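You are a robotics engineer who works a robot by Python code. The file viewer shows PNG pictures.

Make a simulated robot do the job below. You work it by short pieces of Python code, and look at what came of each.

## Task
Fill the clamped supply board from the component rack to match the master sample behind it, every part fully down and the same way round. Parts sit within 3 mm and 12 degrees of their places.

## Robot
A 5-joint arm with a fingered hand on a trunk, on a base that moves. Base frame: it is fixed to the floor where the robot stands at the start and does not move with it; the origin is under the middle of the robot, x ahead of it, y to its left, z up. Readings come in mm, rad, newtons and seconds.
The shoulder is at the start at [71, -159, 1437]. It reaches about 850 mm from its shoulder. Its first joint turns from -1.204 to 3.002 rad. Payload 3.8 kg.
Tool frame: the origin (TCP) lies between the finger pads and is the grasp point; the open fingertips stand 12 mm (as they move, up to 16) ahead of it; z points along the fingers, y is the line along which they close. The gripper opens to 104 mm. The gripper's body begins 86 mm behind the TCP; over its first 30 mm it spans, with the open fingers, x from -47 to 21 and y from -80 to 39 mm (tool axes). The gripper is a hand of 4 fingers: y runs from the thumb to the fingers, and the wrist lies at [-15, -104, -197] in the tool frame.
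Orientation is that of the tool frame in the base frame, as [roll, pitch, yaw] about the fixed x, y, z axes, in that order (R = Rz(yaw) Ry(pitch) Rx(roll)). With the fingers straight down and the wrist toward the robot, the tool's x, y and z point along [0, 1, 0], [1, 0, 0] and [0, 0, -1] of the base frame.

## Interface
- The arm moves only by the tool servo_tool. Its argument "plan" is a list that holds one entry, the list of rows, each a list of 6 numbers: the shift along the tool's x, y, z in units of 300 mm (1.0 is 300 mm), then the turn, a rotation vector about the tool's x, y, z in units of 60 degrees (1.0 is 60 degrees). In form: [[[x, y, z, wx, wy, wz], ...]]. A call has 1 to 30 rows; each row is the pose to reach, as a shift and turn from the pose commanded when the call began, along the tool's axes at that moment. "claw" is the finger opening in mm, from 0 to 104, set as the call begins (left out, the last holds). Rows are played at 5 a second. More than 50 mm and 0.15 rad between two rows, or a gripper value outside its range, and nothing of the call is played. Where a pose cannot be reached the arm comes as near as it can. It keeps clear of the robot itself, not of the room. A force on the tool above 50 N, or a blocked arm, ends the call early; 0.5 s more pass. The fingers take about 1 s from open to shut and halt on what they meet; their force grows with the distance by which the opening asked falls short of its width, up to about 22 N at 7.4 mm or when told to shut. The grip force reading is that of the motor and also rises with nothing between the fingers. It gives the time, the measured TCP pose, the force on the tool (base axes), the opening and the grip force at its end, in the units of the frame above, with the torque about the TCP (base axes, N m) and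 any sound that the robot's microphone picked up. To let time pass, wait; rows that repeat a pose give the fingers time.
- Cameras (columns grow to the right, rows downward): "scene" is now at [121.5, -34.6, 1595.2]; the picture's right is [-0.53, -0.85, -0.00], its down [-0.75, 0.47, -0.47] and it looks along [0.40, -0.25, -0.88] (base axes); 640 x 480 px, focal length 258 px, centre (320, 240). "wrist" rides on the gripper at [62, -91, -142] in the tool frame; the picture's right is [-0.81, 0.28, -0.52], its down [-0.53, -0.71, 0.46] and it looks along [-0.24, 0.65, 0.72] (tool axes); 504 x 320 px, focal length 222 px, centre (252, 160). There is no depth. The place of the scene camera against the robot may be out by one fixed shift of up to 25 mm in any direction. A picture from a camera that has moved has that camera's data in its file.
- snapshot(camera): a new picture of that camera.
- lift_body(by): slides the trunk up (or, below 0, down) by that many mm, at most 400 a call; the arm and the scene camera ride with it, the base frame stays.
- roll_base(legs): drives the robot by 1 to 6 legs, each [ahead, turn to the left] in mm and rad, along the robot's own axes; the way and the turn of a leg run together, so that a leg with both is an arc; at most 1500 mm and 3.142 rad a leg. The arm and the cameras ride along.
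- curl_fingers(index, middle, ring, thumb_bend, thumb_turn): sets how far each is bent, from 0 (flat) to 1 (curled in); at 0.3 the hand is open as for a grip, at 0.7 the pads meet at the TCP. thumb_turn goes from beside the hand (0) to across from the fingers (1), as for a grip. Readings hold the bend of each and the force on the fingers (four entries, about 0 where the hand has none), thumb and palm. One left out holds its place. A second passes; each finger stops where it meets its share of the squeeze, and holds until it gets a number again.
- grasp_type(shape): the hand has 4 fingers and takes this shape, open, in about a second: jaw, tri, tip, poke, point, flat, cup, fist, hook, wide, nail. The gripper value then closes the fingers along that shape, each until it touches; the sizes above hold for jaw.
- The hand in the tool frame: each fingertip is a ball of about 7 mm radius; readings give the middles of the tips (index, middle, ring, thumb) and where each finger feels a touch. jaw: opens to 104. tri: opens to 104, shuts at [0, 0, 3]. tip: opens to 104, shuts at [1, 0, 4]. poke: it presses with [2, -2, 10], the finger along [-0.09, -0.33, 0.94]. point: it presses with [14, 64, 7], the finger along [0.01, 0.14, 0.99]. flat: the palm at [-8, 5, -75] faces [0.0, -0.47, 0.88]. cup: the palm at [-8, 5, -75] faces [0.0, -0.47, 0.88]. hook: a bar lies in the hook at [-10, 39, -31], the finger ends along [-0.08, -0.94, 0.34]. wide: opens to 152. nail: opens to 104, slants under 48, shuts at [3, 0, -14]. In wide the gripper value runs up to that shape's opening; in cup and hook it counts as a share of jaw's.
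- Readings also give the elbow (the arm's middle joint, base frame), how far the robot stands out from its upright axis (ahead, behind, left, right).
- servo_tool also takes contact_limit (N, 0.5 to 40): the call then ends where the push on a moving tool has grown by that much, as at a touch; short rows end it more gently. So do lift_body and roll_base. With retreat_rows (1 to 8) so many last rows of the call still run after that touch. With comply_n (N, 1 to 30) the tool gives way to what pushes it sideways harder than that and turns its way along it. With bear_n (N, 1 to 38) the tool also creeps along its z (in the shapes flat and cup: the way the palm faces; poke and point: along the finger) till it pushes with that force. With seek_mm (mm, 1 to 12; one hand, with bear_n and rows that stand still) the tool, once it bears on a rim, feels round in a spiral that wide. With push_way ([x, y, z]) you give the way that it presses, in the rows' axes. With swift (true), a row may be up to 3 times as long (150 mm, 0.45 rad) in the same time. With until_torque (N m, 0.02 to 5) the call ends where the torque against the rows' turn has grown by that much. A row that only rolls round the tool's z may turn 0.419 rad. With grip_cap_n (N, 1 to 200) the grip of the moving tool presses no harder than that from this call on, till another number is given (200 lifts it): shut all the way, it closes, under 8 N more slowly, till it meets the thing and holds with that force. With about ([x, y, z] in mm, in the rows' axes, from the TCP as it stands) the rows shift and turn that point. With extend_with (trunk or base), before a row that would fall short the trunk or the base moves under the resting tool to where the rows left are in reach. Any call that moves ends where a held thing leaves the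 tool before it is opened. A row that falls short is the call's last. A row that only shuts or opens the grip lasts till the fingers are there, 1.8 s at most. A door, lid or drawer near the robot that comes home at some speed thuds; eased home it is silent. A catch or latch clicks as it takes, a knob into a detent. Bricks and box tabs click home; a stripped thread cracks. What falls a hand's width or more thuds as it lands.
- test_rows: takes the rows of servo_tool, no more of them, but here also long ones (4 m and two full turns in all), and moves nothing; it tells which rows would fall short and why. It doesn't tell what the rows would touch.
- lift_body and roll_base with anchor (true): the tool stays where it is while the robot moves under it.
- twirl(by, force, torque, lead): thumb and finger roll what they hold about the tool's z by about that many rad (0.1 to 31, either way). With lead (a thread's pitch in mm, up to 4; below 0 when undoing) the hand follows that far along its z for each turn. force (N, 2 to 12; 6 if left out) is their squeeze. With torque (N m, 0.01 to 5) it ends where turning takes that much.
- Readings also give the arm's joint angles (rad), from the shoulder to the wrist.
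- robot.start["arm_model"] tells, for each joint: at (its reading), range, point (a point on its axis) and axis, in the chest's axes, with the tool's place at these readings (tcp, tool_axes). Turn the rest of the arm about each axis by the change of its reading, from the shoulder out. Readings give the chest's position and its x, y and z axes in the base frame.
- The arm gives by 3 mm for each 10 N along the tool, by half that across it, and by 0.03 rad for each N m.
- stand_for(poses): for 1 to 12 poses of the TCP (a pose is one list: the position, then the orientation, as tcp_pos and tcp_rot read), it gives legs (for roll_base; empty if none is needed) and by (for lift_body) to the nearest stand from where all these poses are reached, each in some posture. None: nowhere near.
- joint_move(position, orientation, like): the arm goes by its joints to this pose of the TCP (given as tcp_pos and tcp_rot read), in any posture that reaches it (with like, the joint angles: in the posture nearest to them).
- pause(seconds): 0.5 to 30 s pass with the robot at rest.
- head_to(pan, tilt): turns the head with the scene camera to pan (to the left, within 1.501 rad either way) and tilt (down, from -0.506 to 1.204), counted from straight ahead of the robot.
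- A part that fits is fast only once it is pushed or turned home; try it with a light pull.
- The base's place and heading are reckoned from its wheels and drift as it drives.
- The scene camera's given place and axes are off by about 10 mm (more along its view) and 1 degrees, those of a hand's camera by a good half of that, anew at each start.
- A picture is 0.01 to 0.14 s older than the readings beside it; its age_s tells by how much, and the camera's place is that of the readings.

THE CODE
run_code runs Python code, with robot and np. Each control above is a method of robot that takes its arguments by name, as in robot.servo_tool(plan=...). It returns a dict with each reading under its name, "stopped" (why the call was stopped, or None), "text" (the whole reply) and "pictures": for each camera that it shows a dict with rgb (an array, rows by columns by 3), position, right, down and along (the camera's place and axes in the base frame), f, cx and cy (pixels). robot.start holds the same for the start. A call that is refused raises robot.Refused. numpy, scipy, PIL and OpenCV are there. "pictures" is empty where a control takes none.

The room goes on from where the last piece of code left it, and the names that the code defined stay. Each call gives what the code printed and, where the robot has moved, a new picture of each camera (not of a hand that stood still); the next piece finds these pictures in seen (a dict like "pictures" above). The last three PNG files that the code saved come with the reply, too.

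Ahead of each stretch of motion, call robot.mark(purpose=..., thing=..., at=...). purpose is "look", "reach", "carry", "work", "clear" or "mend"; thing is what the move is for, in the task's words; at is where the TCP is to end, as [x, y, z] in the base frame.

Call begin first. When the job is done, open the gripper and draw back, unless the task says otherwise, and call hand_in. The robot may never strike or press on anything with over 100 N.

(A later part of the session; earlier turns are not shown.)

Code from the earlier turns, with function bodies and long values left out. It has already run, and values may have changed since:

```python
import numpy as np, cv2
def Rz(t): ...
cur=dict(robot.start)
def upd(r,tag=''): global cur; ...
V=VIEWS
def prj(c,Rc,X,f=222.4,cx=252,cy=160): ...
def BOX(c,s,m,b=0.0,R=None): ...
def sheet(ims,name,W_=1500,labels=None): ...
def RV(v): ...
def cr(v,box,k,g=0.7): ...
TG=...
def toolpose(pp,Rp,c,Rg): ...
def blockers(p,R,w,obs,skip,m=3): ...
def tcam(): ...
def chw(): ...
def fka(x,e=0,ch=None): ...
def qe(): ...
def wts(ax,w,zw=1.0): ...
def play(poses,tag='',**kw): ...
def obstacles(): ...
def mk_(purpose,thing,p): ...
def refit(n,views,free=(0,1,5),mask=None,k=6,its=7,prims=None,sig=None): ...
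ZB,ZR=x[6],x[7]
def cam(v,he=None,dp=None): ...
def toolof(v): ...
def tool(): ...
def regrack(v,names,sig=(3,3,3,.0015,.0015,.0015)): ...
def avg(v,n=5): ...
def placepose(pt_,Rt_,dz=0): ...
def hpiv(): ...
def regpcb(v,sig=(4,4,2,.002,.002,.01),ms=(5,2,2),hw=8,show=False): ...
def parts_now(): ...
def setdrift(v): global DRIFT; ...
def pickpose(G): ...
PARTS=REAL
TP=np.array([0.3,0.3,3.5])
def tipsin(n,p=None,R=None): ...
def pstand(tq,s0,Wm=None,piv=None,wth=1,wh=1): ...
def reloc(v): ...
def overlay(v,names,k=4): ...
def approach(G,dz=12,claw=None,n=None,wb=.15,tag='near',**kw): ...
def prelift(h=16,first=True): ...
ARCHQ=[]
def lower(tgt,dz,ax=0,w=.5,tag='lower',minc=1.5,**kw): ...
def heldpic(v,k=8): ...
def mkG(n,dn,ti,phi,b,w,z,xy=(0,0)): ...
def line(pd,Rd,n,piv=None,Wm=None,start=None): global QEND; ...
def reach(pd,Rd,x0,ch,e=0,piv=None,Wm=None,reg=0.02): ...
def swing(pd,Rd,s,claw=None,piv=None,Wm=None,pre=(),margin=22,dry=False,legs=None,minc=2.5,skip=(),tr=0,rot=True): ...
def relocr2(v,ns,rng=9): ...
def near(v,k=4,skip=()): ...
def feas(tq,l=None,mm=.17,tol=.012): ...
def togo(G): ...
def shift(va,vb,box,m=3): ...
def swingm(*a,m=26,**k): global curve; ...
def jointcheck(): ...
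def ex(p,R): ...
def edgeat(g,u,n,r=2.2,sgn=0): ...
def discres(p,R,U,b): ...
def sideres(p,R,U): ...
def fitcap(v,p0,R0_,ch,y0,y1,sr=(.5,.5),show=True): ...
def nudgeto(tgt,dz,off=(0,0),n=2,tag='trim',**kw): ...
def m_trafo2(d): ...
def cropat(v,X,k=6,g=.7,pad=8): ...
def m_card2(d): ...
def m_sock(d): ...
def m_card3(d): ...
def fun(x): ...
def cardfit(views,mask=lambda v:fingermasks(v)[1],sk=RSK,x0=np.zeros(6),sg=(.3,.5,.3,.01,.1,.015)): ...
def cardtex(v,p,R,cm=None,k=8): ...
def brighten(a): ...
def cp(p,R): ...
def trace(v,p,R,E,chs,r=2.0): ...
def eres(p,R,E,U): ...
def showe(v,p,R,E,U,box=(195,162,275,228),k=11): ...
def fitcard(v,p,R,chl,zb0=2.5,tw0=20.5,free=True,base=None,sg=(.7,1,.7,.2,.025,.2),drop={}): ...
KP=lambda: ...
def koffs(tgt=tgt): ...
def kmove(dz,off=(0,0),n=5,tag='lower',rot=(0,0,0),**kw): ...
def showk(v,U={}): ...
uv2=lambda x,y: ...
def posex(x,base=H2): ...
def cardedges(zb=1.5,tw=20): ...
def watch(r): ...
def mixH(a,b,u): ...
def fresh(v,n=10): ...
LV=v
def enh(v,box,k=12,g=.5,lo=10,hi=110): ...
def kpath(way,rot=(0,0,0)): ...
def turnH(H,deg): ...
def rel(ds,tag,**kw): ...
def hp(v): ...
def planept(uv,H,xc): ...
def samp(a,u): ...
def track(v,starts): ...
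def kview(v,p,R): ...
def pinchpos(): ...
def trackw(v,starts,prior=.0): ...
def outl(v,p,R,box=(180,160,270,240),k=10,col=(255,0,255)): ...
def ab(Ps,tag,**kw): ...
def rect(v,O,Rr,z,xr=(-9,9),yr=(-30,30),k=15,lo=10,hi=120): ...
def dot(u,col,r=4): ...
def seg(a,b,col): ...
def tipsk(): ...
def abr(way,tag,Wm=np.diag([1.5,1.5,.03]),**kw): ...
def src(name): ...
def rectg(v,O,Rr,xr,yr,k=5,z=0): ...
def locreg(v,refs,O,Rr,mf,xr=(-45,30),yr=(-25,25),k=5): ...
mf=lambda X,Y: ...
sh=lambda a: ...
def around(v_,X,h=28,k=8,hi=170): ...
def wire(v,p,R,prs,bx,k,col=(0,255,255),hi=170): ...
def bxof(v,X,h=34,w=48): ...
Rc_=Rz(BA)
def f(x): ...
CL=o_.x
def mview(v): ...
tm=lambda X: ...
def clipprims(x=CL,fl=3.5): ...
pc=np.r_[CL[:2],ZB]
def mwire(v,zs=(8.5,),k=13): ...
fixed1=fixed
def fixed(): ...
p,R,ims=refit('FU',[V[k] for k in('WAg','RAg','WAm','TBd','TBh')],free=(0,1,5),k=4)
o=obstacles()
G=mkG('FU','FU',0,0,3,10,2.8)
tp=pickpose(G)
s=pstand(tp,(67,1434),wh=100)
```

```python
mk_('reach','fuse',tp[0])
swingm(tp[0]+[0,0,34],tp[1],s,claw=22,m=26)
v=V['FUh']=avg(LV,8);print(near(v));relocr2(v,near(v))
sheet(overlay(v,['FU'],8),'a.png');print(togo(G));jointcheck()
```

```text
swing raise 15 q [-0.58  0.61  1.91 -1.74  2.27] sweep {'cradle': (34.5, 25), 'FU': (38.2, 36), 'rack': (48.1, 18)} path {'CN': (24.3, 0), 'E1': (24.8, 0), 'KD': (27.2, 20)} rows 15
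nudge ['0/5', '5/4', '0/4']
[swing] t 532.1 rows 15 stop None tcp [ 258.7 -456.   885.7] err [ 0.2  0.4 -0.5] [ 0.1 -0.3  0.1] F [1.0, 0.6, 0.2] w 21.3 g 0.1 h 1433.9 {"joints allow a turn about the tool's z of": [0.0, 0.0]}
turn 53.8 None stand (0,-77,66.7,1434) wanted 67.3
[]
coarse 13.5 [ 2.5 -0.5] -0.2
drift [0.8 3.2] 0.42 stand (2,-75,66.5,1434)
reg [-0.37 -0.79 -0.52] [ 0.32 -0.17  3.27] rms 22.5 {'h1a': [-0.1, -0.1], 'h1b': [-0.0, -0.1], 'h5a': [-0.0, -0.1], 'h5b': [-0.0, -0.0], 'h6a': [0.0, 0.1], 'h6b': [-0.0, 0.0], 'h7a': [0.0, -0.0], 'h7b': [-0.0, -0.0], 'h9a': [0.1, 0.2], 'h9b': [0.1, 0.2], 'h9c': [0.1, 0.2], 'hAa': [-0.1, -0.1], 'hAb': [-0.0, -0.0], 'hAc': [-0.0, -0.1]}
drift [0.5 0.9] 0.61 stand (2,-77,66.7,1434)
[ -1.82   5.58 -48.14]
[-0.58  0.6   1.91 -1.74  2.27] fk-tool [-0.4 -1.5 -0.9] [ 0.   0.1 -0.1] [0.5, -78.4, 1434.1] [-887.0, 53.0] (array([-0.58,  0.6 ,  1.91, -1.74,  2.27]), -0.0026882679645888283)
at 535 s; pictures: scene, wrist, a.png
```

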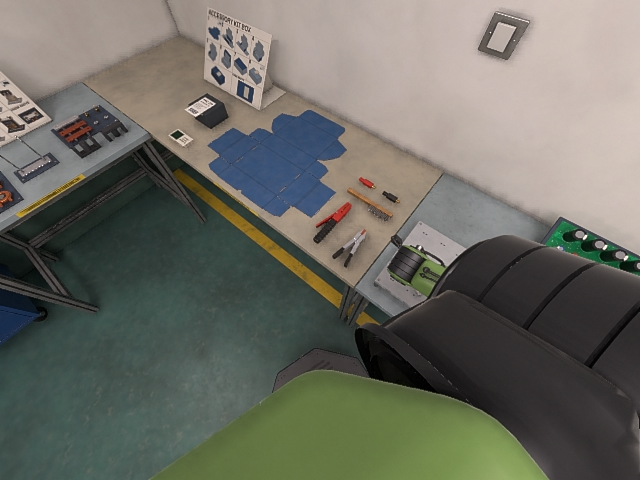

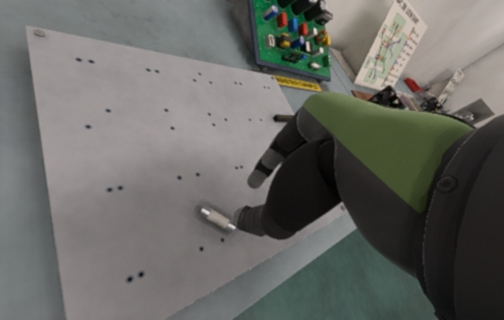

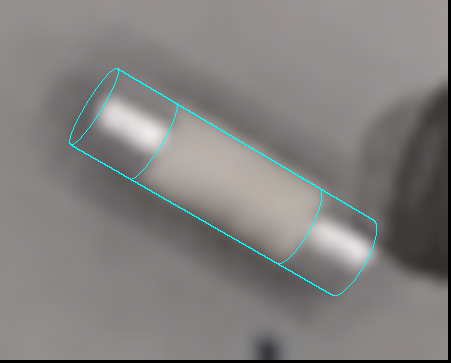

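```python
p,R,ims=refit('FU',[v],free=(0,1,5),k=4)
approach(G,dz=3.5,n=5,wb=.3)
v=V['FUd']=avg(LV,8);regrack(v,[],sig=(2,2,1,.003,.003,.004));setdrift(v);print(togo(G));tipsin('FU')
p,R,ims=refit('FU',[v],free=(0,1,5),k=8);sheet(ims+[cr(v,(200,150,290,250),6,.8)],'a.png');print(tool()[1])
```

```text
FU refit [ 0.38 -0.58  0.75] sd [0.12 0.12 0.31] rms 6.2
left over [ 0.1 -0.6  0. ] {'rack': (3.9, 4), 'FU': (6.2, 4), 'table': (40.0, 4)}
[near] t 536.6 rows 5 stop None tcp [460.3 -91.9 840.5] err [ 0.2  0.5 -0.5] [0.3 0.1 0.1] F [0.2, 0.2, 0.3] w 21.3 g 0.0 h 1434.1 {"joints allow a turn about the tool's z of": [0.0, 0.0]}
reg [-0.3  -0.16 -0.33] [-2.01 -0.94 -0.14] rms 25.8 {'h5a': [-0.0, -0.1], 'h5b': [-0.0, -0.0], 'h6a': [0.0, 0.1], 'h6b': [-0.1, 0.0], 'h7a': [0.1, -0.2], 'h9a': [0.1, 0.2], 'h9b': [0.1, 0.2], 'h9c': [0.1, 0.2], 'hAa': [-0.2, -0.1], 'hAb': [0.0, -0.0], 'hAc': [-0.1, -0.1]}
drift [-0.6  0.9] 0.58 stand (1,-78,66.6,1434)
[-0.48  0.02 -2.93]
tips in part [[19.3, -0.5, 5.2], [-18.0, -0.8, 6.1]] above rack [np.float64(10.2), np.float64(11.1)] [0.0, 0.1, 0.1, 0.1, 0.0, 0.0]
FU refit [1.21 0.37 6.02] sd [0.18 0.23 0.58] rms 6.0
[[ 0.78  0.63 -0.05]
 [ 0.63 -0.78 -0.04]
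 [-0.06 -0.   -1.  ]]
at 537 s; pictures: scene, wrist, a.png
```

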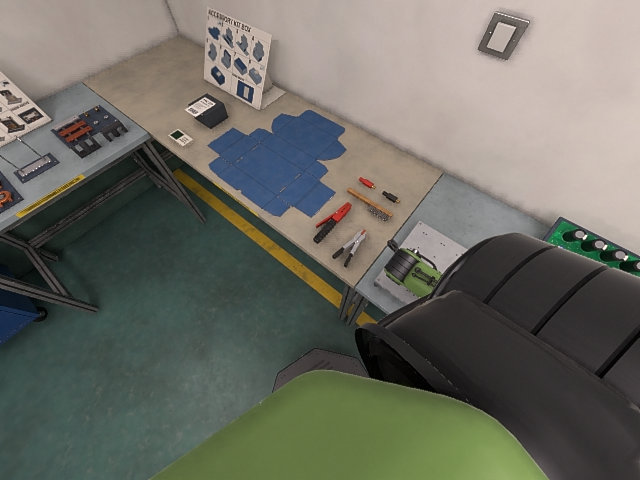

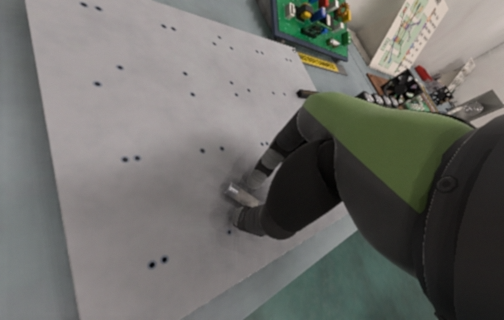

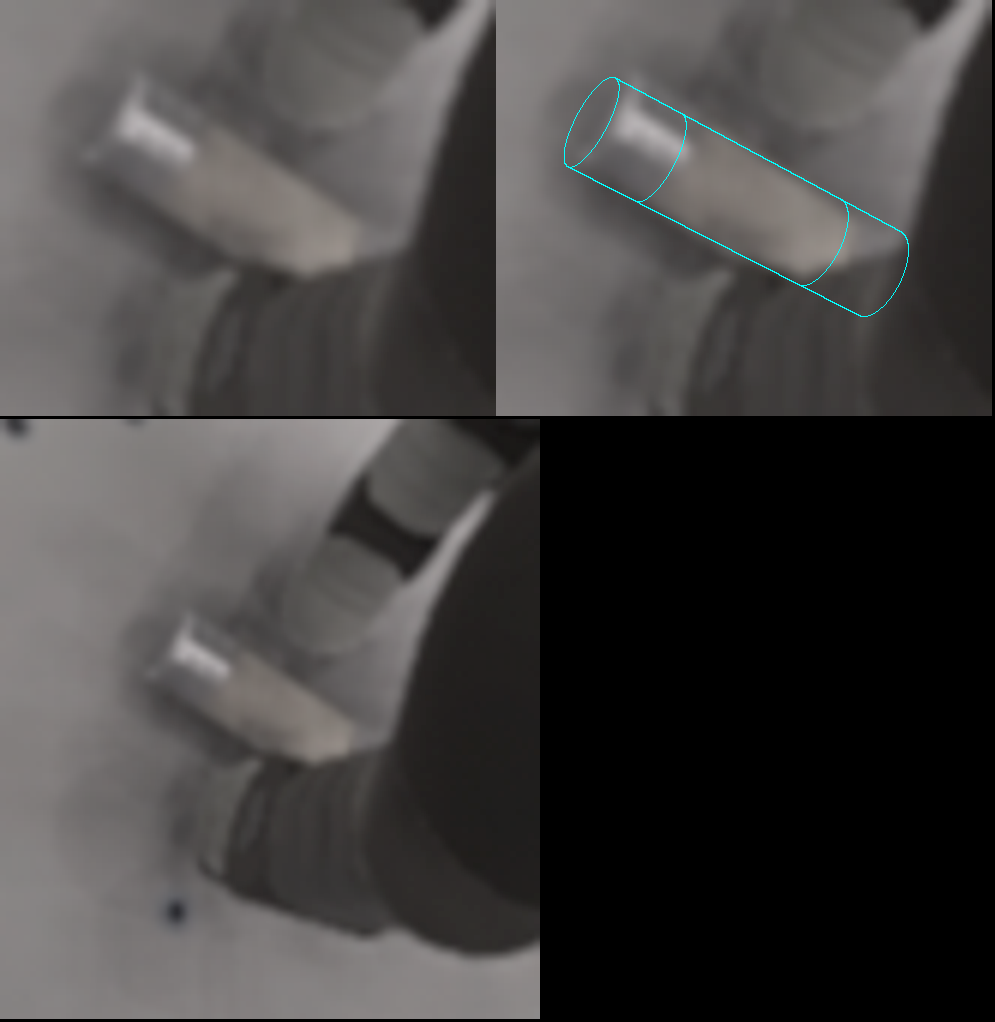

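```python
pt,Rt=tool();d=-Rt[:,1]*.4+[0,0,-5.2]
ps=line(pt+d,Rt,[.3,.55,.78,1],Wm=wts(Rt[:,1],.15));r=play(ps,'touch',contact_limit=2);tipsin('FU');print(r.get('touch'),cur['contact_force'],cur['fingertips'])
```

```text
[touch] t 537.7 rows 4 stop stopped in row 3: the force on the tool changed by as much as was asked; the commanded pose now lies on the row's line, as far along as the tool got tcp [459.  -92.9 839.1] err [-0.9 -0.8  3.9] [ 0.4 -0.5  0. ] F [0.2, -0.2, 1.4] w 21.4 g 0.0 h 1434.1 {'touch': [[2.6, 18.5, 12.3], None, None, None], "joints allow a turn about the tool's z of": [0.0, 0.0], 'stopped in row 3': "the force on the tool changed by as much as was asked; the commanded pose now lies on the row's line, as far along as the tool got"}
tips in part [[19.0, -1.8, 3.9], [-18.3, -2.0, 4.8]] above rack [np.float64(8.9), np.float64(9.8)] [0.7, 0.1, 0.1, 0.0, 0.0, 0.1]
[[2.6, 18.5, 12.3], None, None, None] [0.2, -0.2, 1.4] [[-0.3, 18.4, 4.0], [-8.5, -3.3, -47.3], [-24.6, -6.7, -54.4], [-0.5, -18.9, 3.3]]
at 538 s; pictures: scene, wrist
```

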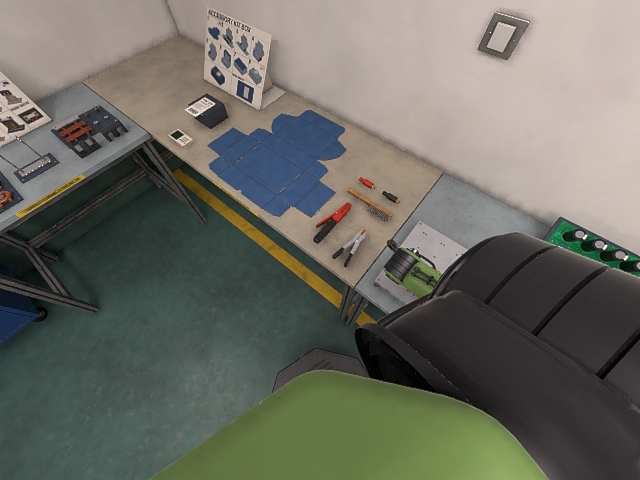

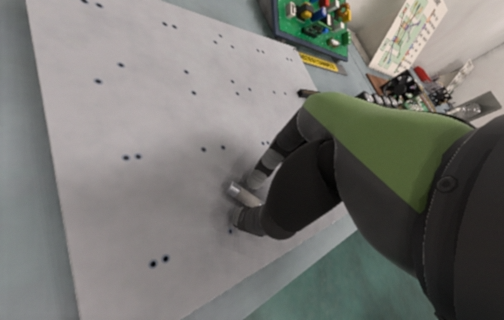

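```python
pt,Rt=tool();ax_=PARTS['FU']['R'][:,1];x,e=qe();ch=chw();ps=[]
for a_,z_ in((1.1,0),(1.2,-.9),(1.2,-1.4),(1.2,-1.5),(1.2,-1.5),(1.2,-1.5),(1.2,-1.5)):
    x,p_,R_=reach(pt+ax_*a_+[0,0,z_],Rt,x,ch,e,None,wts(Rt[:,1],.15));ps.append((p_,R_))
r=play(ps,'close',claw=0,grip_cap_n=7);tipsin('FU');print(r.get('touch'),cur['contact_force'],cur['fingertips'][0],cur['fingertips'][3])
v=V['FUg']=avg(LV,10);regrack(v,[],sig=(1.5,1.5,.7,.002,.002,.003));setdrift(v);tipsin('FU')
sheet(overlay(v,['FU'],9)+[enh(v,(210,165,280,235),k=9,hi=170)],'a.png')
```

```text
[close] t 539.6 rows 7 stop None tcp [460.2 -93.  839.4] err [ 0.2 -0.9  1.8] [-0.5 -0.  -0. ] F [2.0, -1.3, 4.5] w 4.4 g 6.1 h 1434.1 {'mean force': [0.74, -1.39, 5.17], 'touch': [[1.6, 8.8, 8.4], None, None, [0.9, -3.3, 5.2]], "joints allow a turn about the tool's z of": [0.0, 0.0]}
tips in part [[13.1, 0.2, 4.0], [-6.5, -0.6, 6.1]] above rack [np.float64(9.1), np.float64(11.1)] [10.4, 0.1, 0.1, 0.0, 6.0, 0.1]
[[1.6, 8.8, 8.4], None, None, [0.9, -3.3, 5.2]] [2.0, -1.3, 4.5] [0.9, 11.7, 4.2] [0.0, -7.9, 2.2]
reg [ 1.05  0.98 -0.24] [-0.27  0.24  0.06] rms 26.2 {'h5a': [-0.0, -0.1], 'h5b': [-0.1, -0.0], 'h6a': [0.0, 0.1], 'h6b': [-0.1, 0.0], 'h7a': [0.1, -0.1], 'h9a': [0.1, 0.1], 'h9b': [0.1, 0.3], 'h9c': [0.1, 0.3], 'hAa': [-0.1, -0.1], 'hAb': [0.0, -0.0], 'hAc': [-0.1, -0.2]}
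drift [-1.   2.1] 0.59 stand (-0,-77,66.6,1434)
tips in part [[13.1, 1.6, 3.8], [-6.5, 0.8, 5.9]] above rack [np.float64(8.9), np.float64(10.9)] [10.4, 0.1, 0.1, 0.0, 6.0, 0.1]
at 540 s; pictures: scene, wrist, a.png
```

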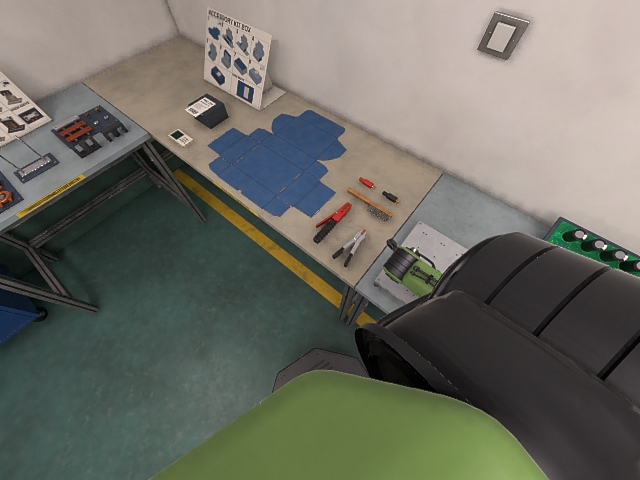

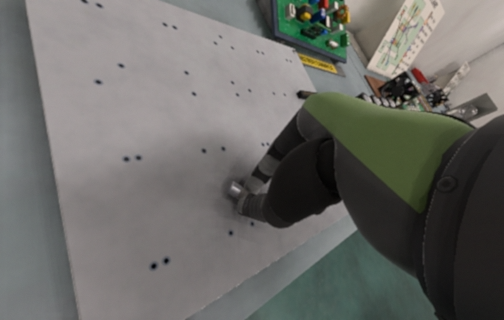

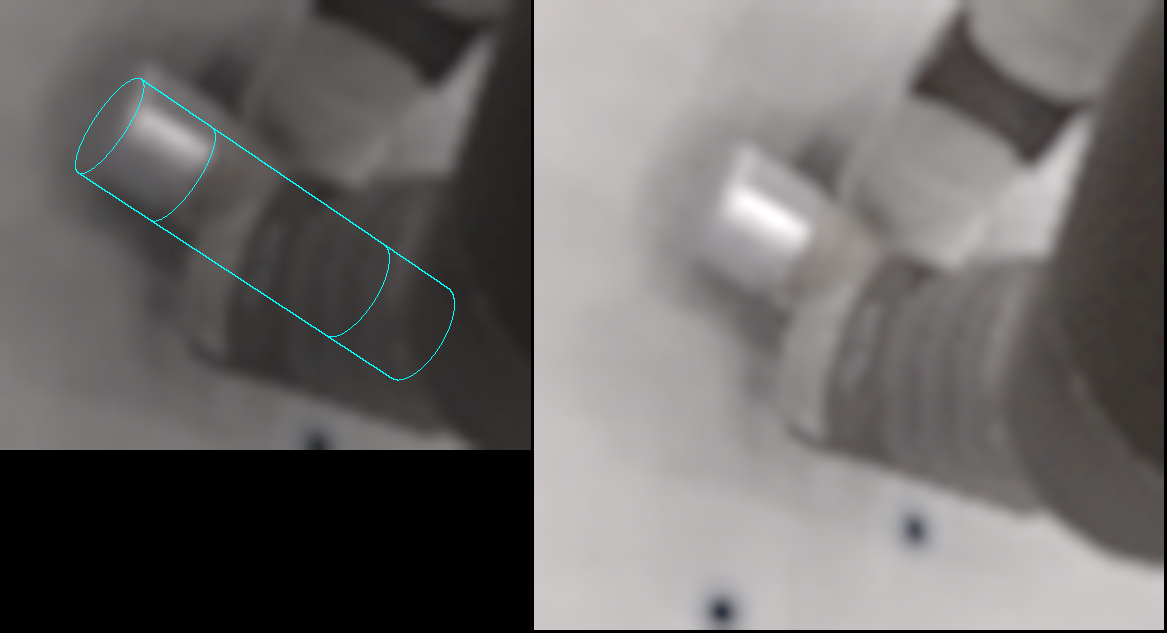

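```python
mk_('carry','fuse',TG['FU'][0][0]+[0,0,8])
pt,Rt=tool();ps=line(pt+[0,0,11],Rt,[.2,.45,.75,1],Wm=wts(Rt[:,1],.15));r=play(ps,'lift');print(r.get('touch'),cur['finger forces'],cur['fingertips'][0],cur['fingertips'][3])
v=V['FUl']=avg(LV,10);regrack(v,[],sig=(1.5,1.5,.7,.002,.002,.003));setdrift(v);tipsin('FU')
r=robot.pause(seconds=1.5);upd(r,'pause');print(r['gripper_width'],r['grip_force'],r.get('touch'),r['finger forces'],r['fingertips'][0],r['fingertips'][3])
v2=V['FUl2']=fresh(v);print(shift(v,v2,(228,178,246,198),3))
sheet([enh(v,(210,165,280,235),k=9,hi=170),enh(v2,(210,165,280,235),k=9,hi=170)],'a.png')
```

```text
[lift] t 540.7 rows 4 stop None tcp [458.7 -91.3 849.4] err [-2.4  0.8 -0.8] [ 0.1  0.3 -0.2] F [-0.3, -0.7, 0.1] w 3.9 g 6.7 h 1434.1 {'touch': [[1.1, 4.7, 6.1], None, None, [0.5, -2.8, 6.3]], "joints allow a turn about the tool's z of": [0.0, 0.0]}
[[1.1, 4.7, 6.1], None, None, [0.5, -2.8, 6.3]] [6.1, 0.0, 0.0, 0.0, 5.8, 0.0] [0.9, 9.7, 3.6] [0.0, -7.9, 2.2]
reg [ 1.51 -0.   -0.77] [-0.45 -1.91  0.74] rms 28.7 {'h1a': [-0.0, -0.2], 'h5a': [0.0, -0.1], 'h5b': [-0.0, -0.1], 'h6a': [0.1, 0.1], 'h6b': [-0.1, 0.0], 'h7a': [0.1, -0.1], 'h9a': [0.1, 0.2], 'h9b': [0.2, 0.3], 'h9c': [0.2, 0.2], 'hAa': [-0.1, -0.1], 'hAb': [-0.0, -0.1], 'hAc': [-0.1, -0.2]}
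drift [-0.1  1.4] 0.63 stand (1,-77,66.7,1434)
tips in part [[10.1, 1.6, 13.9], [-7.5, 0.8, 15.4]] above rack [np.float64(18.9), np.float64(20.4)] [6.1, 0.0, 0.0, 0.0, 5.8, 0.0]
3.9 7.1 [[1.0, 5.8, 5.6], None, None, [-0.2, -3.5, 6.3]] [5.9, 0.1, 0.0, 0.0, 5.9, 0.1] [0.9, 9.7, 3.6] [0.0, -7.9, 2.2]
(array([-0.02, -0.01]), 1.0)
at 542 s; pictures: scene, wrist, a.png
```

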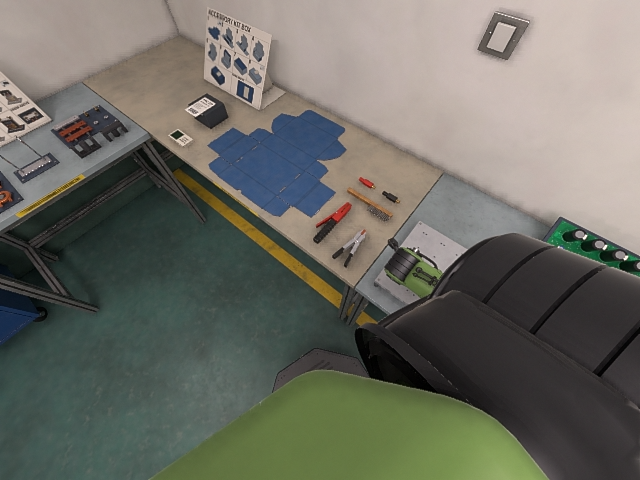

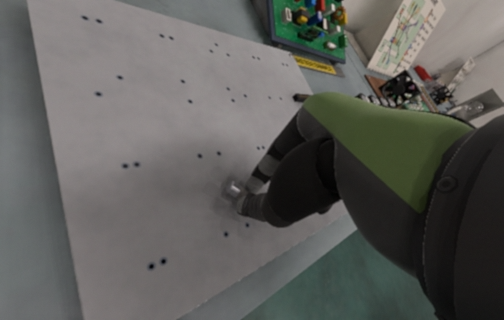

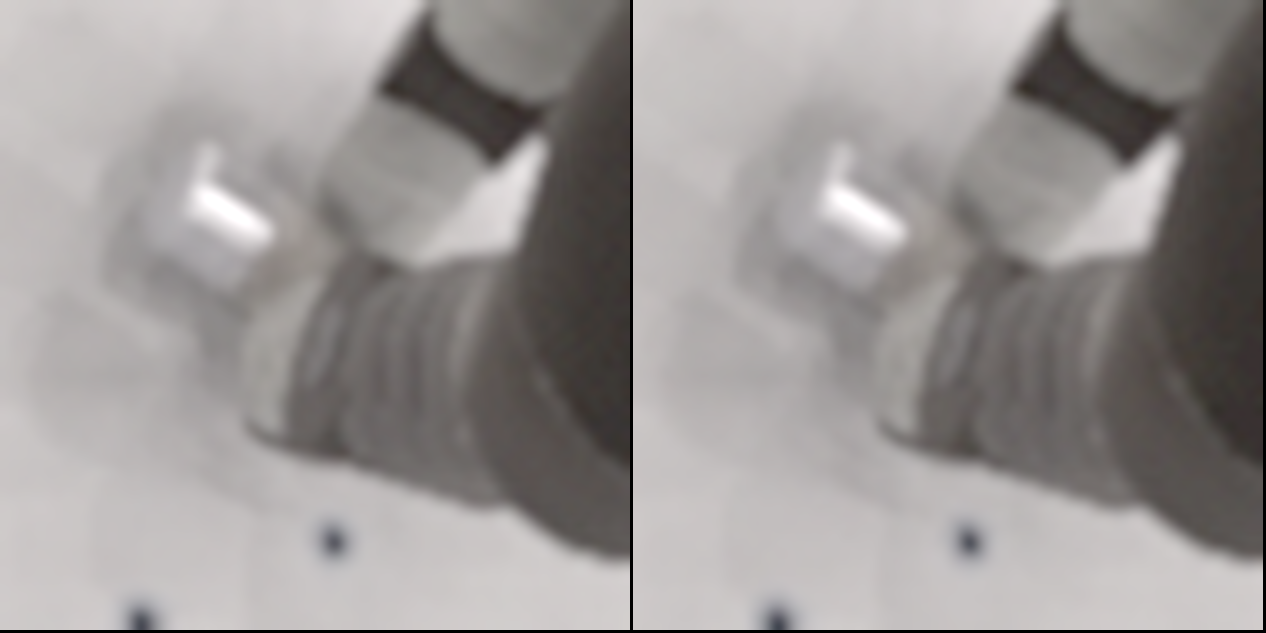

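```python
pt,Rt=toolof(V['FUg']);Rf=Rt.T@PARTS['FU']['R'];a=Rf[:,1];print(a,Rt.T@(PARTS['FU']['p']-pt))
a=np.array([1,-.03,a[2]]);a/=np.linalg.norm(a);z_=np.array([0,0,-1.]);z_-=a*(a@z_);z_/=np.linalg.norm(z_)
HELD=dict(n='FU',p=np.array([-.6,1.6,9.0]),R=np.c_[np.cross(a,z_),a,z_])
o=obstacles()
for roll in(-12,-6,0,6,12):
    tg=(TG['FU'][0][0],TG['FU'][0][1]@RV([0,np.radians(roll),0]));tq=placepose(*tg,0)
    print(roll,(tq[1][:,2]).round(2),blockers(*tq,16,o,('FU',),14),end=' ');pstand((tq[0]+[0,0,3],tq[1]),(28,1434),piv=HELD['p'],wh=100)
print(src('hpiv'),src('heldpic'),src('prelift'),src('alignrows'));sheet([heldpic(V['FUl2'],9)],'a.png')
```

```text
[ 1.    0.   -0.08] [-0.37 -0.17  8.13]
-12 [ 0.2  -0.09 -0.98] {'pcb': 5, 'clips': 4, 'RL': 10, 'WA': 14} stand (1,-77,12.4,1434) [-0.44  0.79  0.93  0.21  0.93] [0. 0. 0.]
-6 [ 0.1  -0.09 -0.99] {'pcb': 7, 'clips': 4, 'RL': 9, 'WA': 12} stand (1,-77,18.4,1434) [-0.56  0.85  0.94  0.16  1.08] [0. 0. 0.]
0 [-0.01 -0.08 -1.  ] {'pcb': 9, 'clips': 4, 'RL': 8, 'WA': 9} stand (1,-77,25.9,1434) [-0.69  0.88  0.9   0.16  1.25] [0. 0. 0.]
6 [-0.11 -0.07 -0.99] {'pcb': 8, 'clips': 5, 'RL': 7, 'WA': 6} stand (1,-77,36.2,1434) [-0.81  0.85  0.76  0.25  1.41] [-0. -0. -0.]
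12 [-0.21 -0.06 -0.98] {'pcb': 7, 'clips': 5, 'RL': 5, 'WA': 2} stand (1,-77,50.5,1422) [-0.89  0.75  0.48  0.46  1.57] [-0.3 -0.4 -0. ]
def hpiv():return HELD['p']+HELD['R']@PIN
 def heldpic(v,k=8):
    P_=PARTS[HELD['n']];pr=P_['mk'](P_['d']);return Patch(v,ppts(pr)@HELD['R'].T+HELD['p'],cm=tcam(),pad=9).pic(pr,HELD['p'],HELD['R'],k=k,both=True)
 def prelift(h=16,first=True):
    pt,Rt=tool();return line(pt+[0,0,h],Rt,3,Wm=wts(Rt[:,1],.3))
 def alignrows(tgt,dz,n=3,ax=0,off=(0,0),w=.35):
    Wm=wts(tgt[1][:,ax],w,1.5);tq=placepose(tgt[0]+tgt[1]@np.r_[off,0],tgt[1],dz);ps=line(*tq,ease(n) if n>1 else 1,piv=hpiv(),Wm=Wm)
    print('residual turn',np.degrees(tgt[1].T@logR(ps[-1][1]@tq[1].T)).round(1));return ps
at 542 s; pictures: a.png
```

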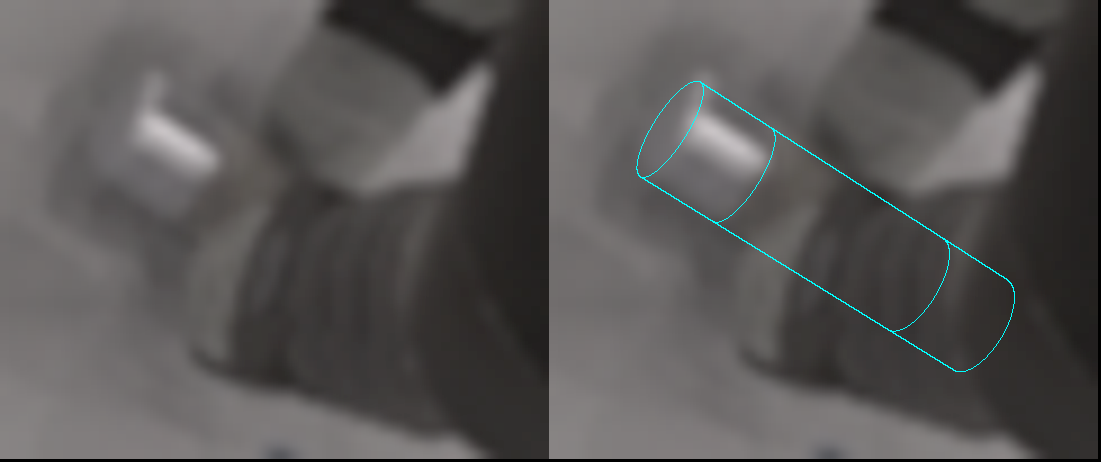

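```python
tgt=(TG['FU'][0][0],TG['FU'][0][1]@RV([0,np.radians(-5),0]));tq=placepose(*tgt,3)
s=pstand(tq,(20,1434),piv=HELD['p'],wh=100);th=placepose(*tgt,30)
swing(th[0],th[1],s,piv=hpiv(),pre=prelift(14),dry=True,margin=16);ch=chw();print([(fka(x,0,ch)[0].round().tolist(),fka(x,0,ch)[1][:,2].round(2).tolist()) for x in ARCHQ[::10]+[ARCHQ[-1]]])
```

```text
stand (1,-77,19.5,1434) [-0.58  0.85  0.93  0.15  1.11] [0. 0. 0.]
swing raise 45 q [-0.92  1.17  1.22  0.09  1.5 ] sweep {'CA': (29.9, 23), 'CB': (30.3, 26), 'CD': (45.8, 29)} path {'rack': (24.7, 0), 'table': (60.8, 0), 'cradle': (79.3, 0)} rows 17
[([461.0, -91.0, 863.0], [-0.01, -0.02, -1.0]), ([516.0, -95.0, 872.0], [0.03, -0.0, -1.0]), ([558.0, -101.0, 870.0], [0.03, -0.0, -1.0]), ([591.0, -111.0, 867.0], [0.01, -0.01, -1.0]), ([618.0, -123.0, 871.0], [-0.0, -0.03, -1.0]), ([637.0, -135.0, 881.0], [-0.01, -0.04, -1.0]), ([651.0, -150.0, 895.0], [-0.03, -0.05, -1.0])]
at 542 s; pictures: none, as the robot has not moved
```

```python
mk_('carry','fuse',placepose(*tgt,0)[0])
swing(th[0],th[1],s,piv=hpiv(),pre=prelift(14),margin=16)
v=V['FUv']=avg(LV,12);reloc(v);print(cur['finger forces'],cur['gripper_width'],cur['fingertips'][0],cur['fingertips'][3],cur['touch'],shift(V['FUl2'],v,(228,178,246,198),3))
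def foffs():
    p,R=parts_now();print('fuse ends vs seat',[(Rc_.T@(p+R@np.array([0,y,0.])-TG['FU'][0][0])-[0,y,0]).round(2).tolist() for y in(19,-19)])
foffs();sheet([heldpic(v,10)],'a.png')
```

```text
swing raise 45 q [-0.92  1.17  1.22  0.09  1.5 ] sweep {'CA': (29.9, 23), 'CB': (30.3, 26), 'CD': (45.8, 29)} path {'rack': (24.7, 0), 'table': (60.8, 0), 'cradle': (79.3, 0)} rows 17
nudge ['5/4', '5/5', '5/3']
[swing] t 546.3 rows 17 stop None tcp [ 650.4 -149.5  894.2] err [-0.2  0.2 -0.4] [ 0.3 -0.2 -0. ] F [-0.2, -0.7, -0.5] w 3.9 g 6.7 h 1434.1 {'touch': [[0.9, 6.1, 6.2], None, None, [0.2, -2.5, 5.6]], "joints allow a turn about the tool's z of": [0.349, 0.0]}
turn -47.1 None stand (1,-77,19.1,1434) wanted 19.5
regpcb: too few 7
[5.8, 0.0, 0.1, 0.1, 5.5, 0.0] 3.9 [0.9, 9.7, 3.6] [0.0, -7.9, 2.2] [[0.5, 5.8, 6.0], None, None, [1.0, -3.4, 6.6]] (array([-1.23,  1.84]), 0.55)
fuse ends vs seat [[-5.07, -2.8, 76.63], [-3.88, -2.71, 74.31]]
at 549 s; pictures: scene, wrist, a.png
```

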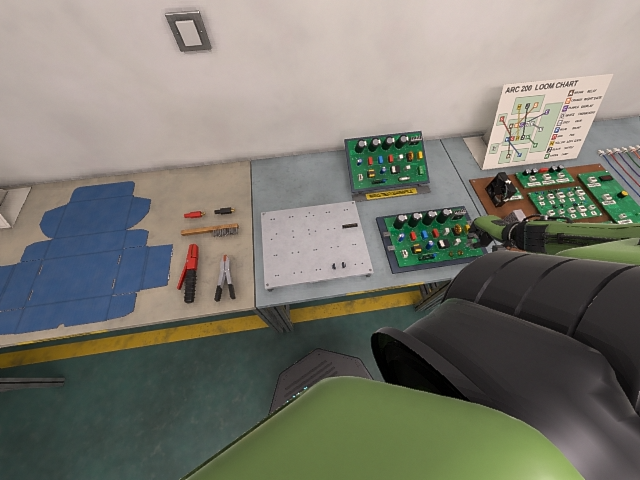

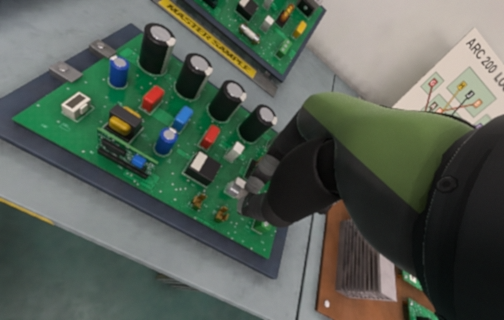

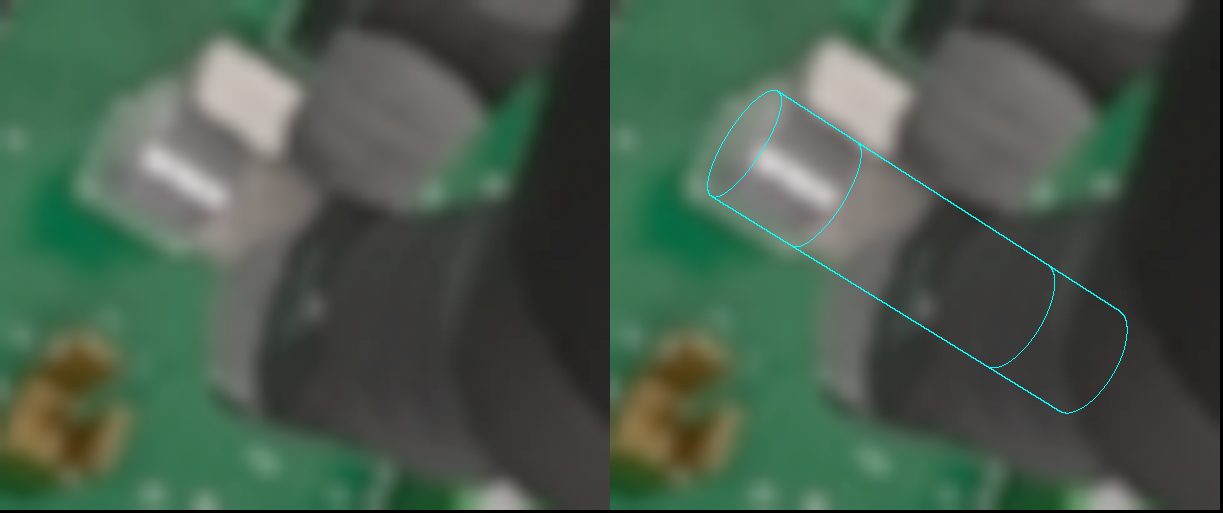

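```python
print(v.get('dp'));d=regpcb(v,ms=(8,4,2),sig=(10,10,2,.002,.002,.02),hw=5)
if d is not None:setdrift(v)
foffs()
sheet([wire(v,pc,Rc_,clipprims(fl=5.4),bxof(v,pc+[0,0,7],30,40),10)]+overlay(v,['RL','CN','TR'],6),'a.png')
```

```text
[-0.5   0.1  -0.67 -0.    0.   -0.  ]
regpcb [-3.03 -2.2   0.21] [ 0.5  0.1 -5.3] n 34 res 0.15
drift [0.6 1.1] -0.55 stand (1,-78,18.8,1434)
fuse ends vs seat [[-8.15, -5.65, 76.81], [-7.15, -5.57, 74.47]]
at 549 s; pictures: a.png
```

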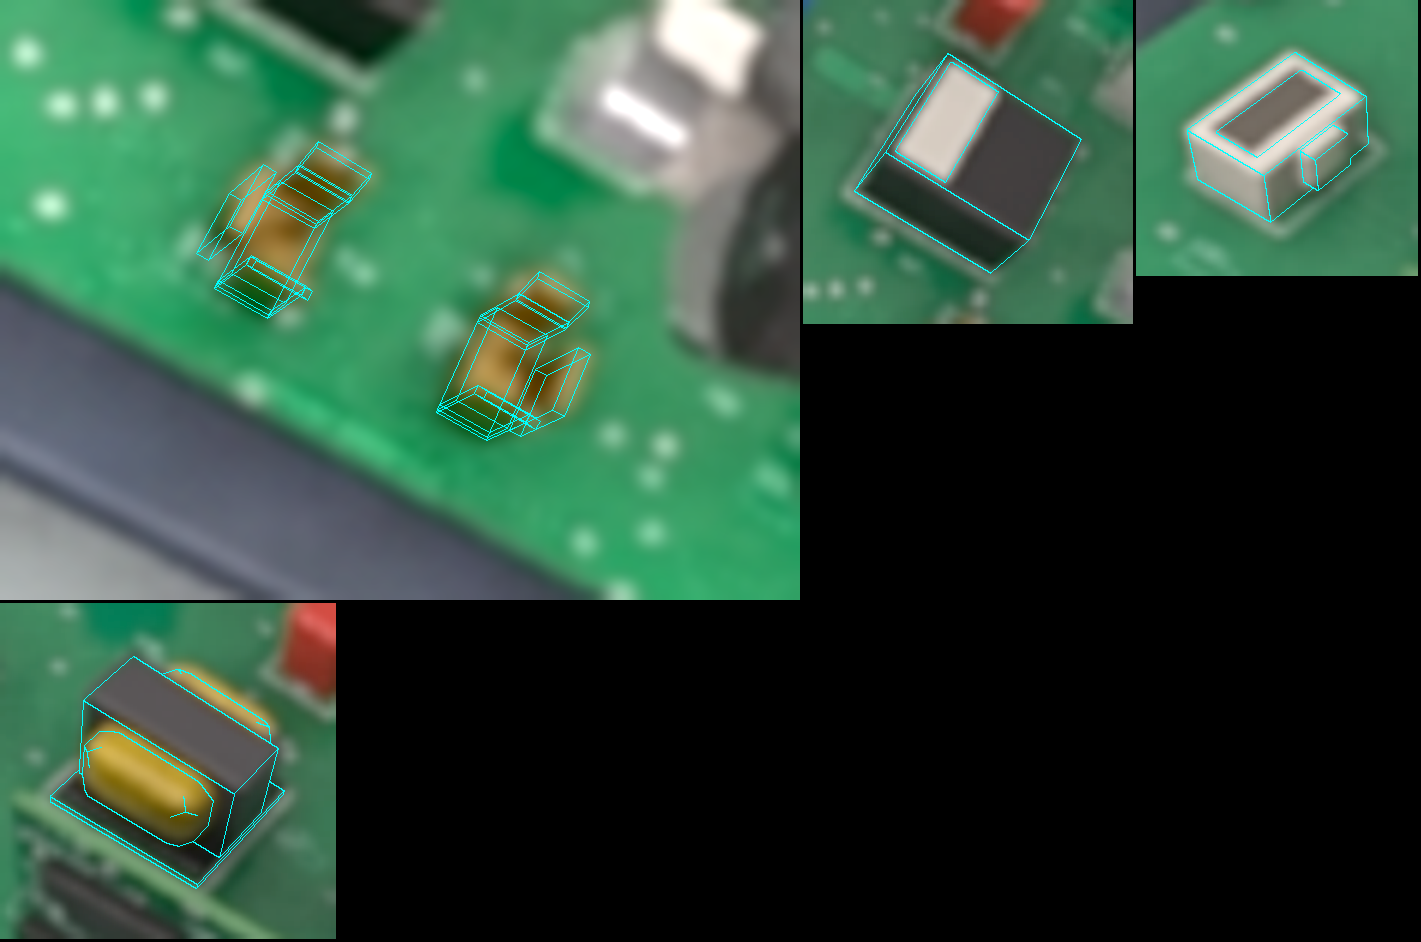

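```python
lower(tgt,13,ax=1,w=.15)
v=V['FUp']=avg(LV,14);d=regpcb(v,hw=5,ms=(4,2,2));setdrift(v);foffs();print(cur['finger forces'],cur['gripper_width'],cur['fingertips'][0],cur['fingertips'][3])
sheet([heldpic(v,10),wire(v,pc,Rc_,clipprims(fl=5.4),(205,165,275,230),12)],'a.png')
```

```text
residual turn [0. 0. 0.]
{'clips': (5.4, 4), 'RL': (17.6, 4), 'pcb': (18.6, 4)}
[lower] t 550.3 rows 5 stop None tcp [ 386.4 -602.3  829.4] err [-1.6 -0.8 -3. ] [ 0.2 -0.1 -0.1] F [-0.1, 0.2, -0.6] w 3.9 g 7.4 h 1434.1 {'touch': [[0.5, 6.1, 6.0], None, None, [0.7, -3.2, 6.4]], "joints allow a turn about the tool's z of": [0.0, 0.0]}
regpcb [0.44 0.33 0.04] [0.3 0.3 0.2] n 64 res 0.11
drift [0.6 1. ] -0.53 stand (0,-78,18.8,1434)
fuse ends vs seat [[-1.1, -0.51, 10.06], [-1.19, -0.51, 9.93]]
[5.8, 0.1, 0.1, 0.1, 5.4, 0.0] 3.9 [0.9, 9.7, 3.6] [0.0, -7.9, 2.2]
at 550 s; pictures: scene, wrist, a.png
```

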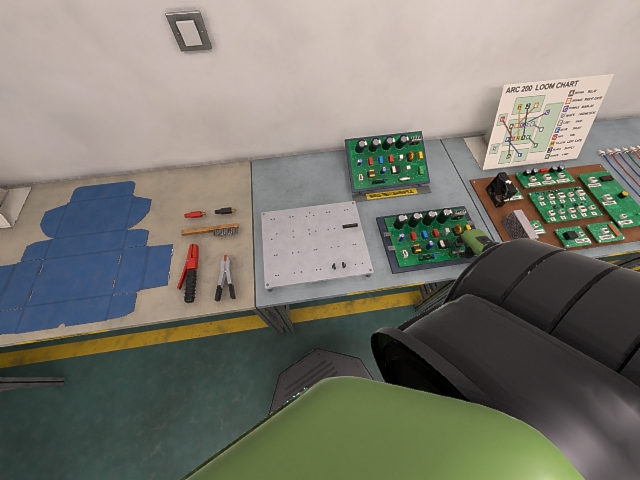

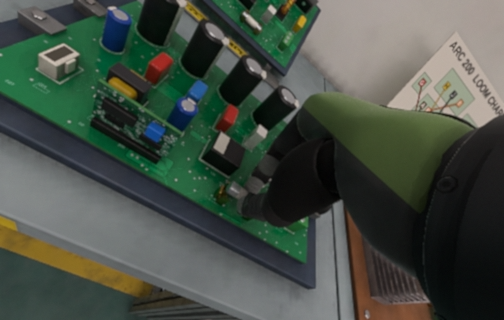

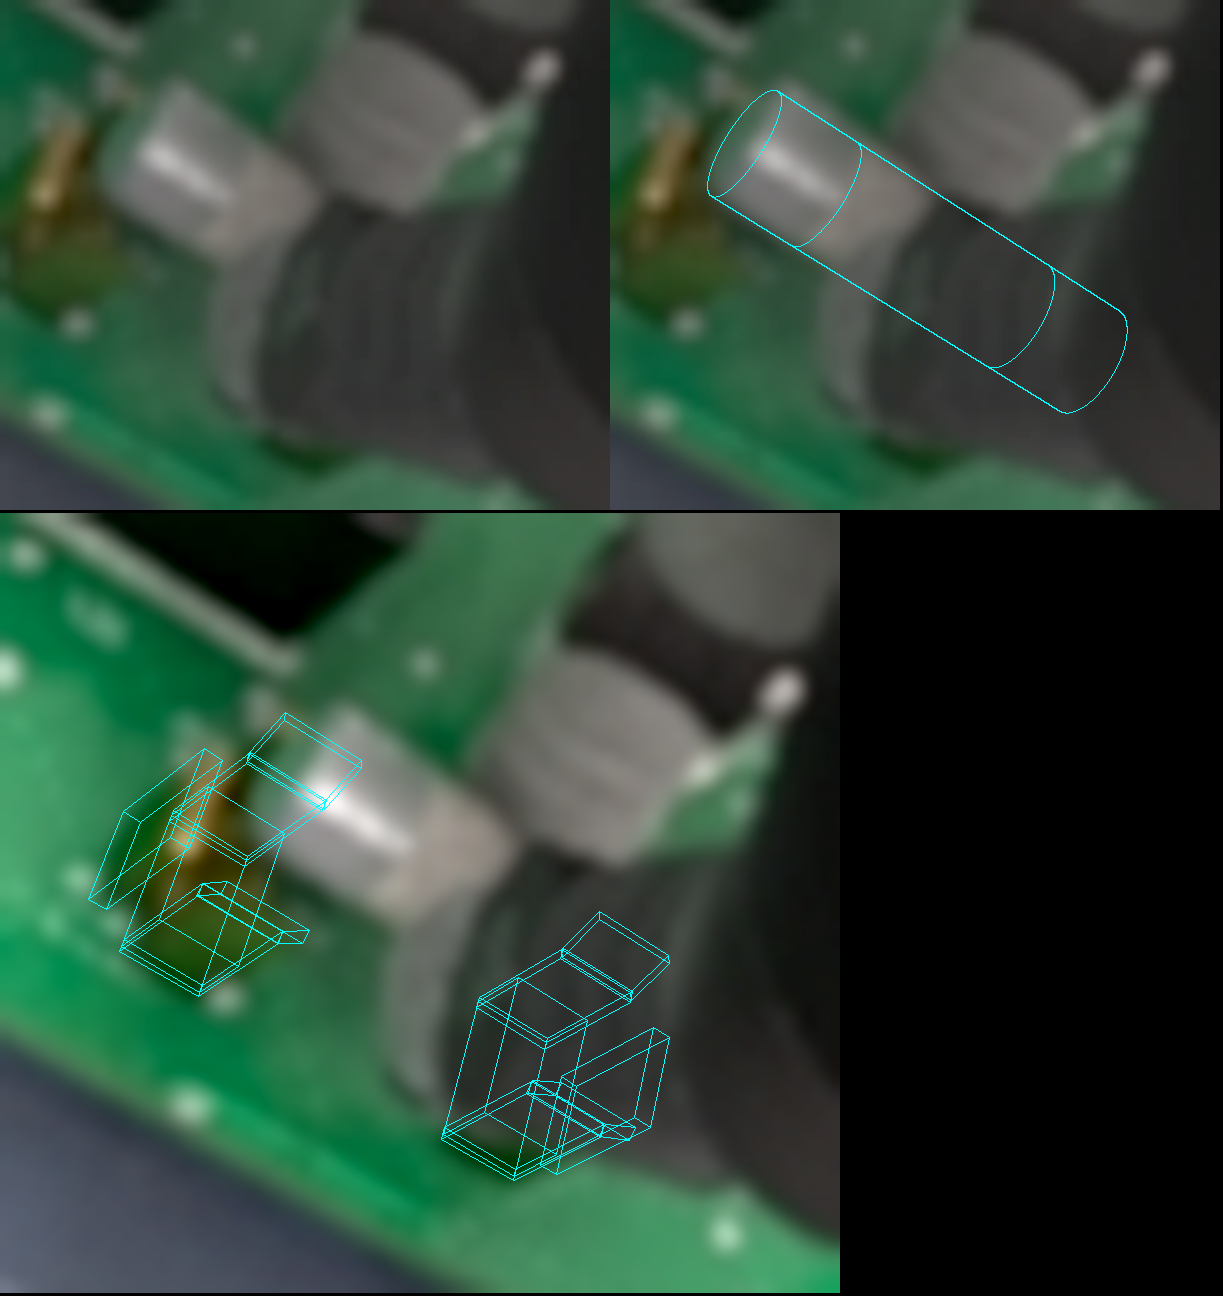

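```python
def fsil(p,R,ys,side):
    c,Rc=tcam();out=[]
    for y in ys:
        X=p+R[:,1]*y;n=np.cross(R[:,1],X-c);n/=np.linalg.norm(n);out.append(prj(c,Rc,X+side*n*5.08))
    return np.array(out)
g=v['rgb'].astype(float)@np.array([1,-.6,.6]);c,Rc=tcam();U={}
for side in(1,-1):
    ys=np.arange(17,8,-1.);A=fsil(HELD['p'],HELD['R'],ys,side);t=A[-1]-A[0];t/=np.linalg.norm(t);n=np.array([t[1],-t[0]]);E=np.array([edgeat(g,a_,n,2.2)[0] for a_ in A]);U[side]=E;print(side,((E-A)@n).round(2),n.round(2))
# cap/ceramic boundary and the cap's end, along the top line
X=lambda y,ang:HELD['p']+HELD['R']@[5.08*np.sin(ang),y,5.08*np.cos(ang)]
g2=v['rgb'].astype(float)@np.array([1,0,-1])
for ang in np.radians([-70,-45,-20,5]):
    a_=prj(c,Rc,X(10.47,ang));t=prj(c,Rc,X(11.47,ang))-a_;L=np.linalg.norm(t);e_=edgeat(g2,a_,t/L,2.5)[0];a2=prj(c,Rc,X(18.9,ang));e2=edgeat(v['rgb'].astype(float)@np.array([1,0,1]),a2,t/L,2.5)[0];print(np.degrees(ang),'band',((e_-a_)@t/L/L).round(2),'end',((e2-a2)@t/L/L).round(2))
print('px per mm across',np.linalg.norm(prj(c,Rc,X(13,0)+HELD['R'][:,0])-prj(c,Rc,X(13,0))),prj(c,Rc,X(13,0)+HELD['R'][:,0])-prj(c,Rc,X(13,0)),prj(c,Rc,X(13,0)+HELD['R'][:,2])-prj(c,Rc,X(13,0)))
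```

```text
1 [0.51 0.39 0.26 0.31 0.32 0.21 0.25 0.44 0.57] [ 0.52 -0.85]
-1 [1.4  1.28 1.29 1.27 1.24 1.16 1.14 0.96 0.6 ] [ 0.54 -0.84]
-70.0 band 0.34 end 1.78
-45.0 band 0.95 end 0.69
-20.0 band 0.91 end 0.63
5.0 band 0.16 end 0.72
px per mm across 1.062364270562206 [ 0.36 -1.  ] [ 0.67 -0.39]
at 550 s; pictures: none, as the robot has not moved
```

```python
HELD['p']=HELD['p']+HELD['R']@[.4,.6,.5];foffs()
def fpath(way,wroll=.15):
    x,e=qe();ch=chw();Wm=wts(tgt[1][:,1],wroll,1.5);out=[];Rd=tgt[1]@HELD['R'].T
    for d in way:
        x,p,R=reach(TG['FU'][0][0]+Rc_@np.array(d,float)-Rd@HELD['p'],Rd,x,ch,e,HELD['p'],Wm);out.append((p,R))
    return out
r=play(fpath([(-.2,0,9),(-.1,0,7),(-.1,0,5),(-.1,0,3),(-.1,0,1),(-.1,0,-1)]),'peck',contact_limit=2.5)
v=V['FUs']=avg(LV,14);d=regpcb(v,hw=5,ms=(4,2,2));setdrift(v);foffs();print(r.get('heard'),cur['finger forces'],cur['gripper_width'],cur['fingertips'][0],cur['fingertips'][3],shift(V['FUp'],v,(228,180,243,194),3))
sheet([heldpic(v,10),wire(v,pc,Rc_,clipprims(fl=5.4),(205,165,275,230),12)],'a.png')
```

```text
fuse ends vs seat [[-0.74, 0.09, 10.59], [-0.83, 0.09, 10.47]]
[peck] t 552.0 rows 6 stop stopped in row 6: the force on the tool changed by as much as was asked; the commanded pose now lies on the row's line, as far along as the tool got tcp [ 387.9 -601.8  824.9] err [0.5 0.2 7.1] [0.1 0.4 0.3] F [-0.2, -0.9, 0.5] w 3.9 g 6.8 h 1435.4 {'touch': [[1.6, 6.2, 5.8], None, None, [-0.2, -3.4, 5.9]], "joints allow a turn about the tool's z of": [0.0, 0.0], 'stopped in row 6': "the force on the tool changed by as much as was asked; the commanded pose now lies on the row's line, as far along as the tool got"}
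regpcb [ 0.62 -0.14 -0.89] [-0.7 -0.1  0.6] n 65 res 0.13
drift [0.5 0.5] -0.52 stand (-2,-77,18.8,1435)
fuse ends vs seat [[0.95, 0.16, 5.25], [1.15, 0.16, 5.26]]
None [5.9, 0.1, 0.0, 0.1, 5.8, 0.0] 3.9 [0.9, 9.7, 3.6] [0.0, -7.9, 2.2] (array([-0.17,  1.66]), 0.78)
at 552 s; pictures: scene, wrist, a.png
```

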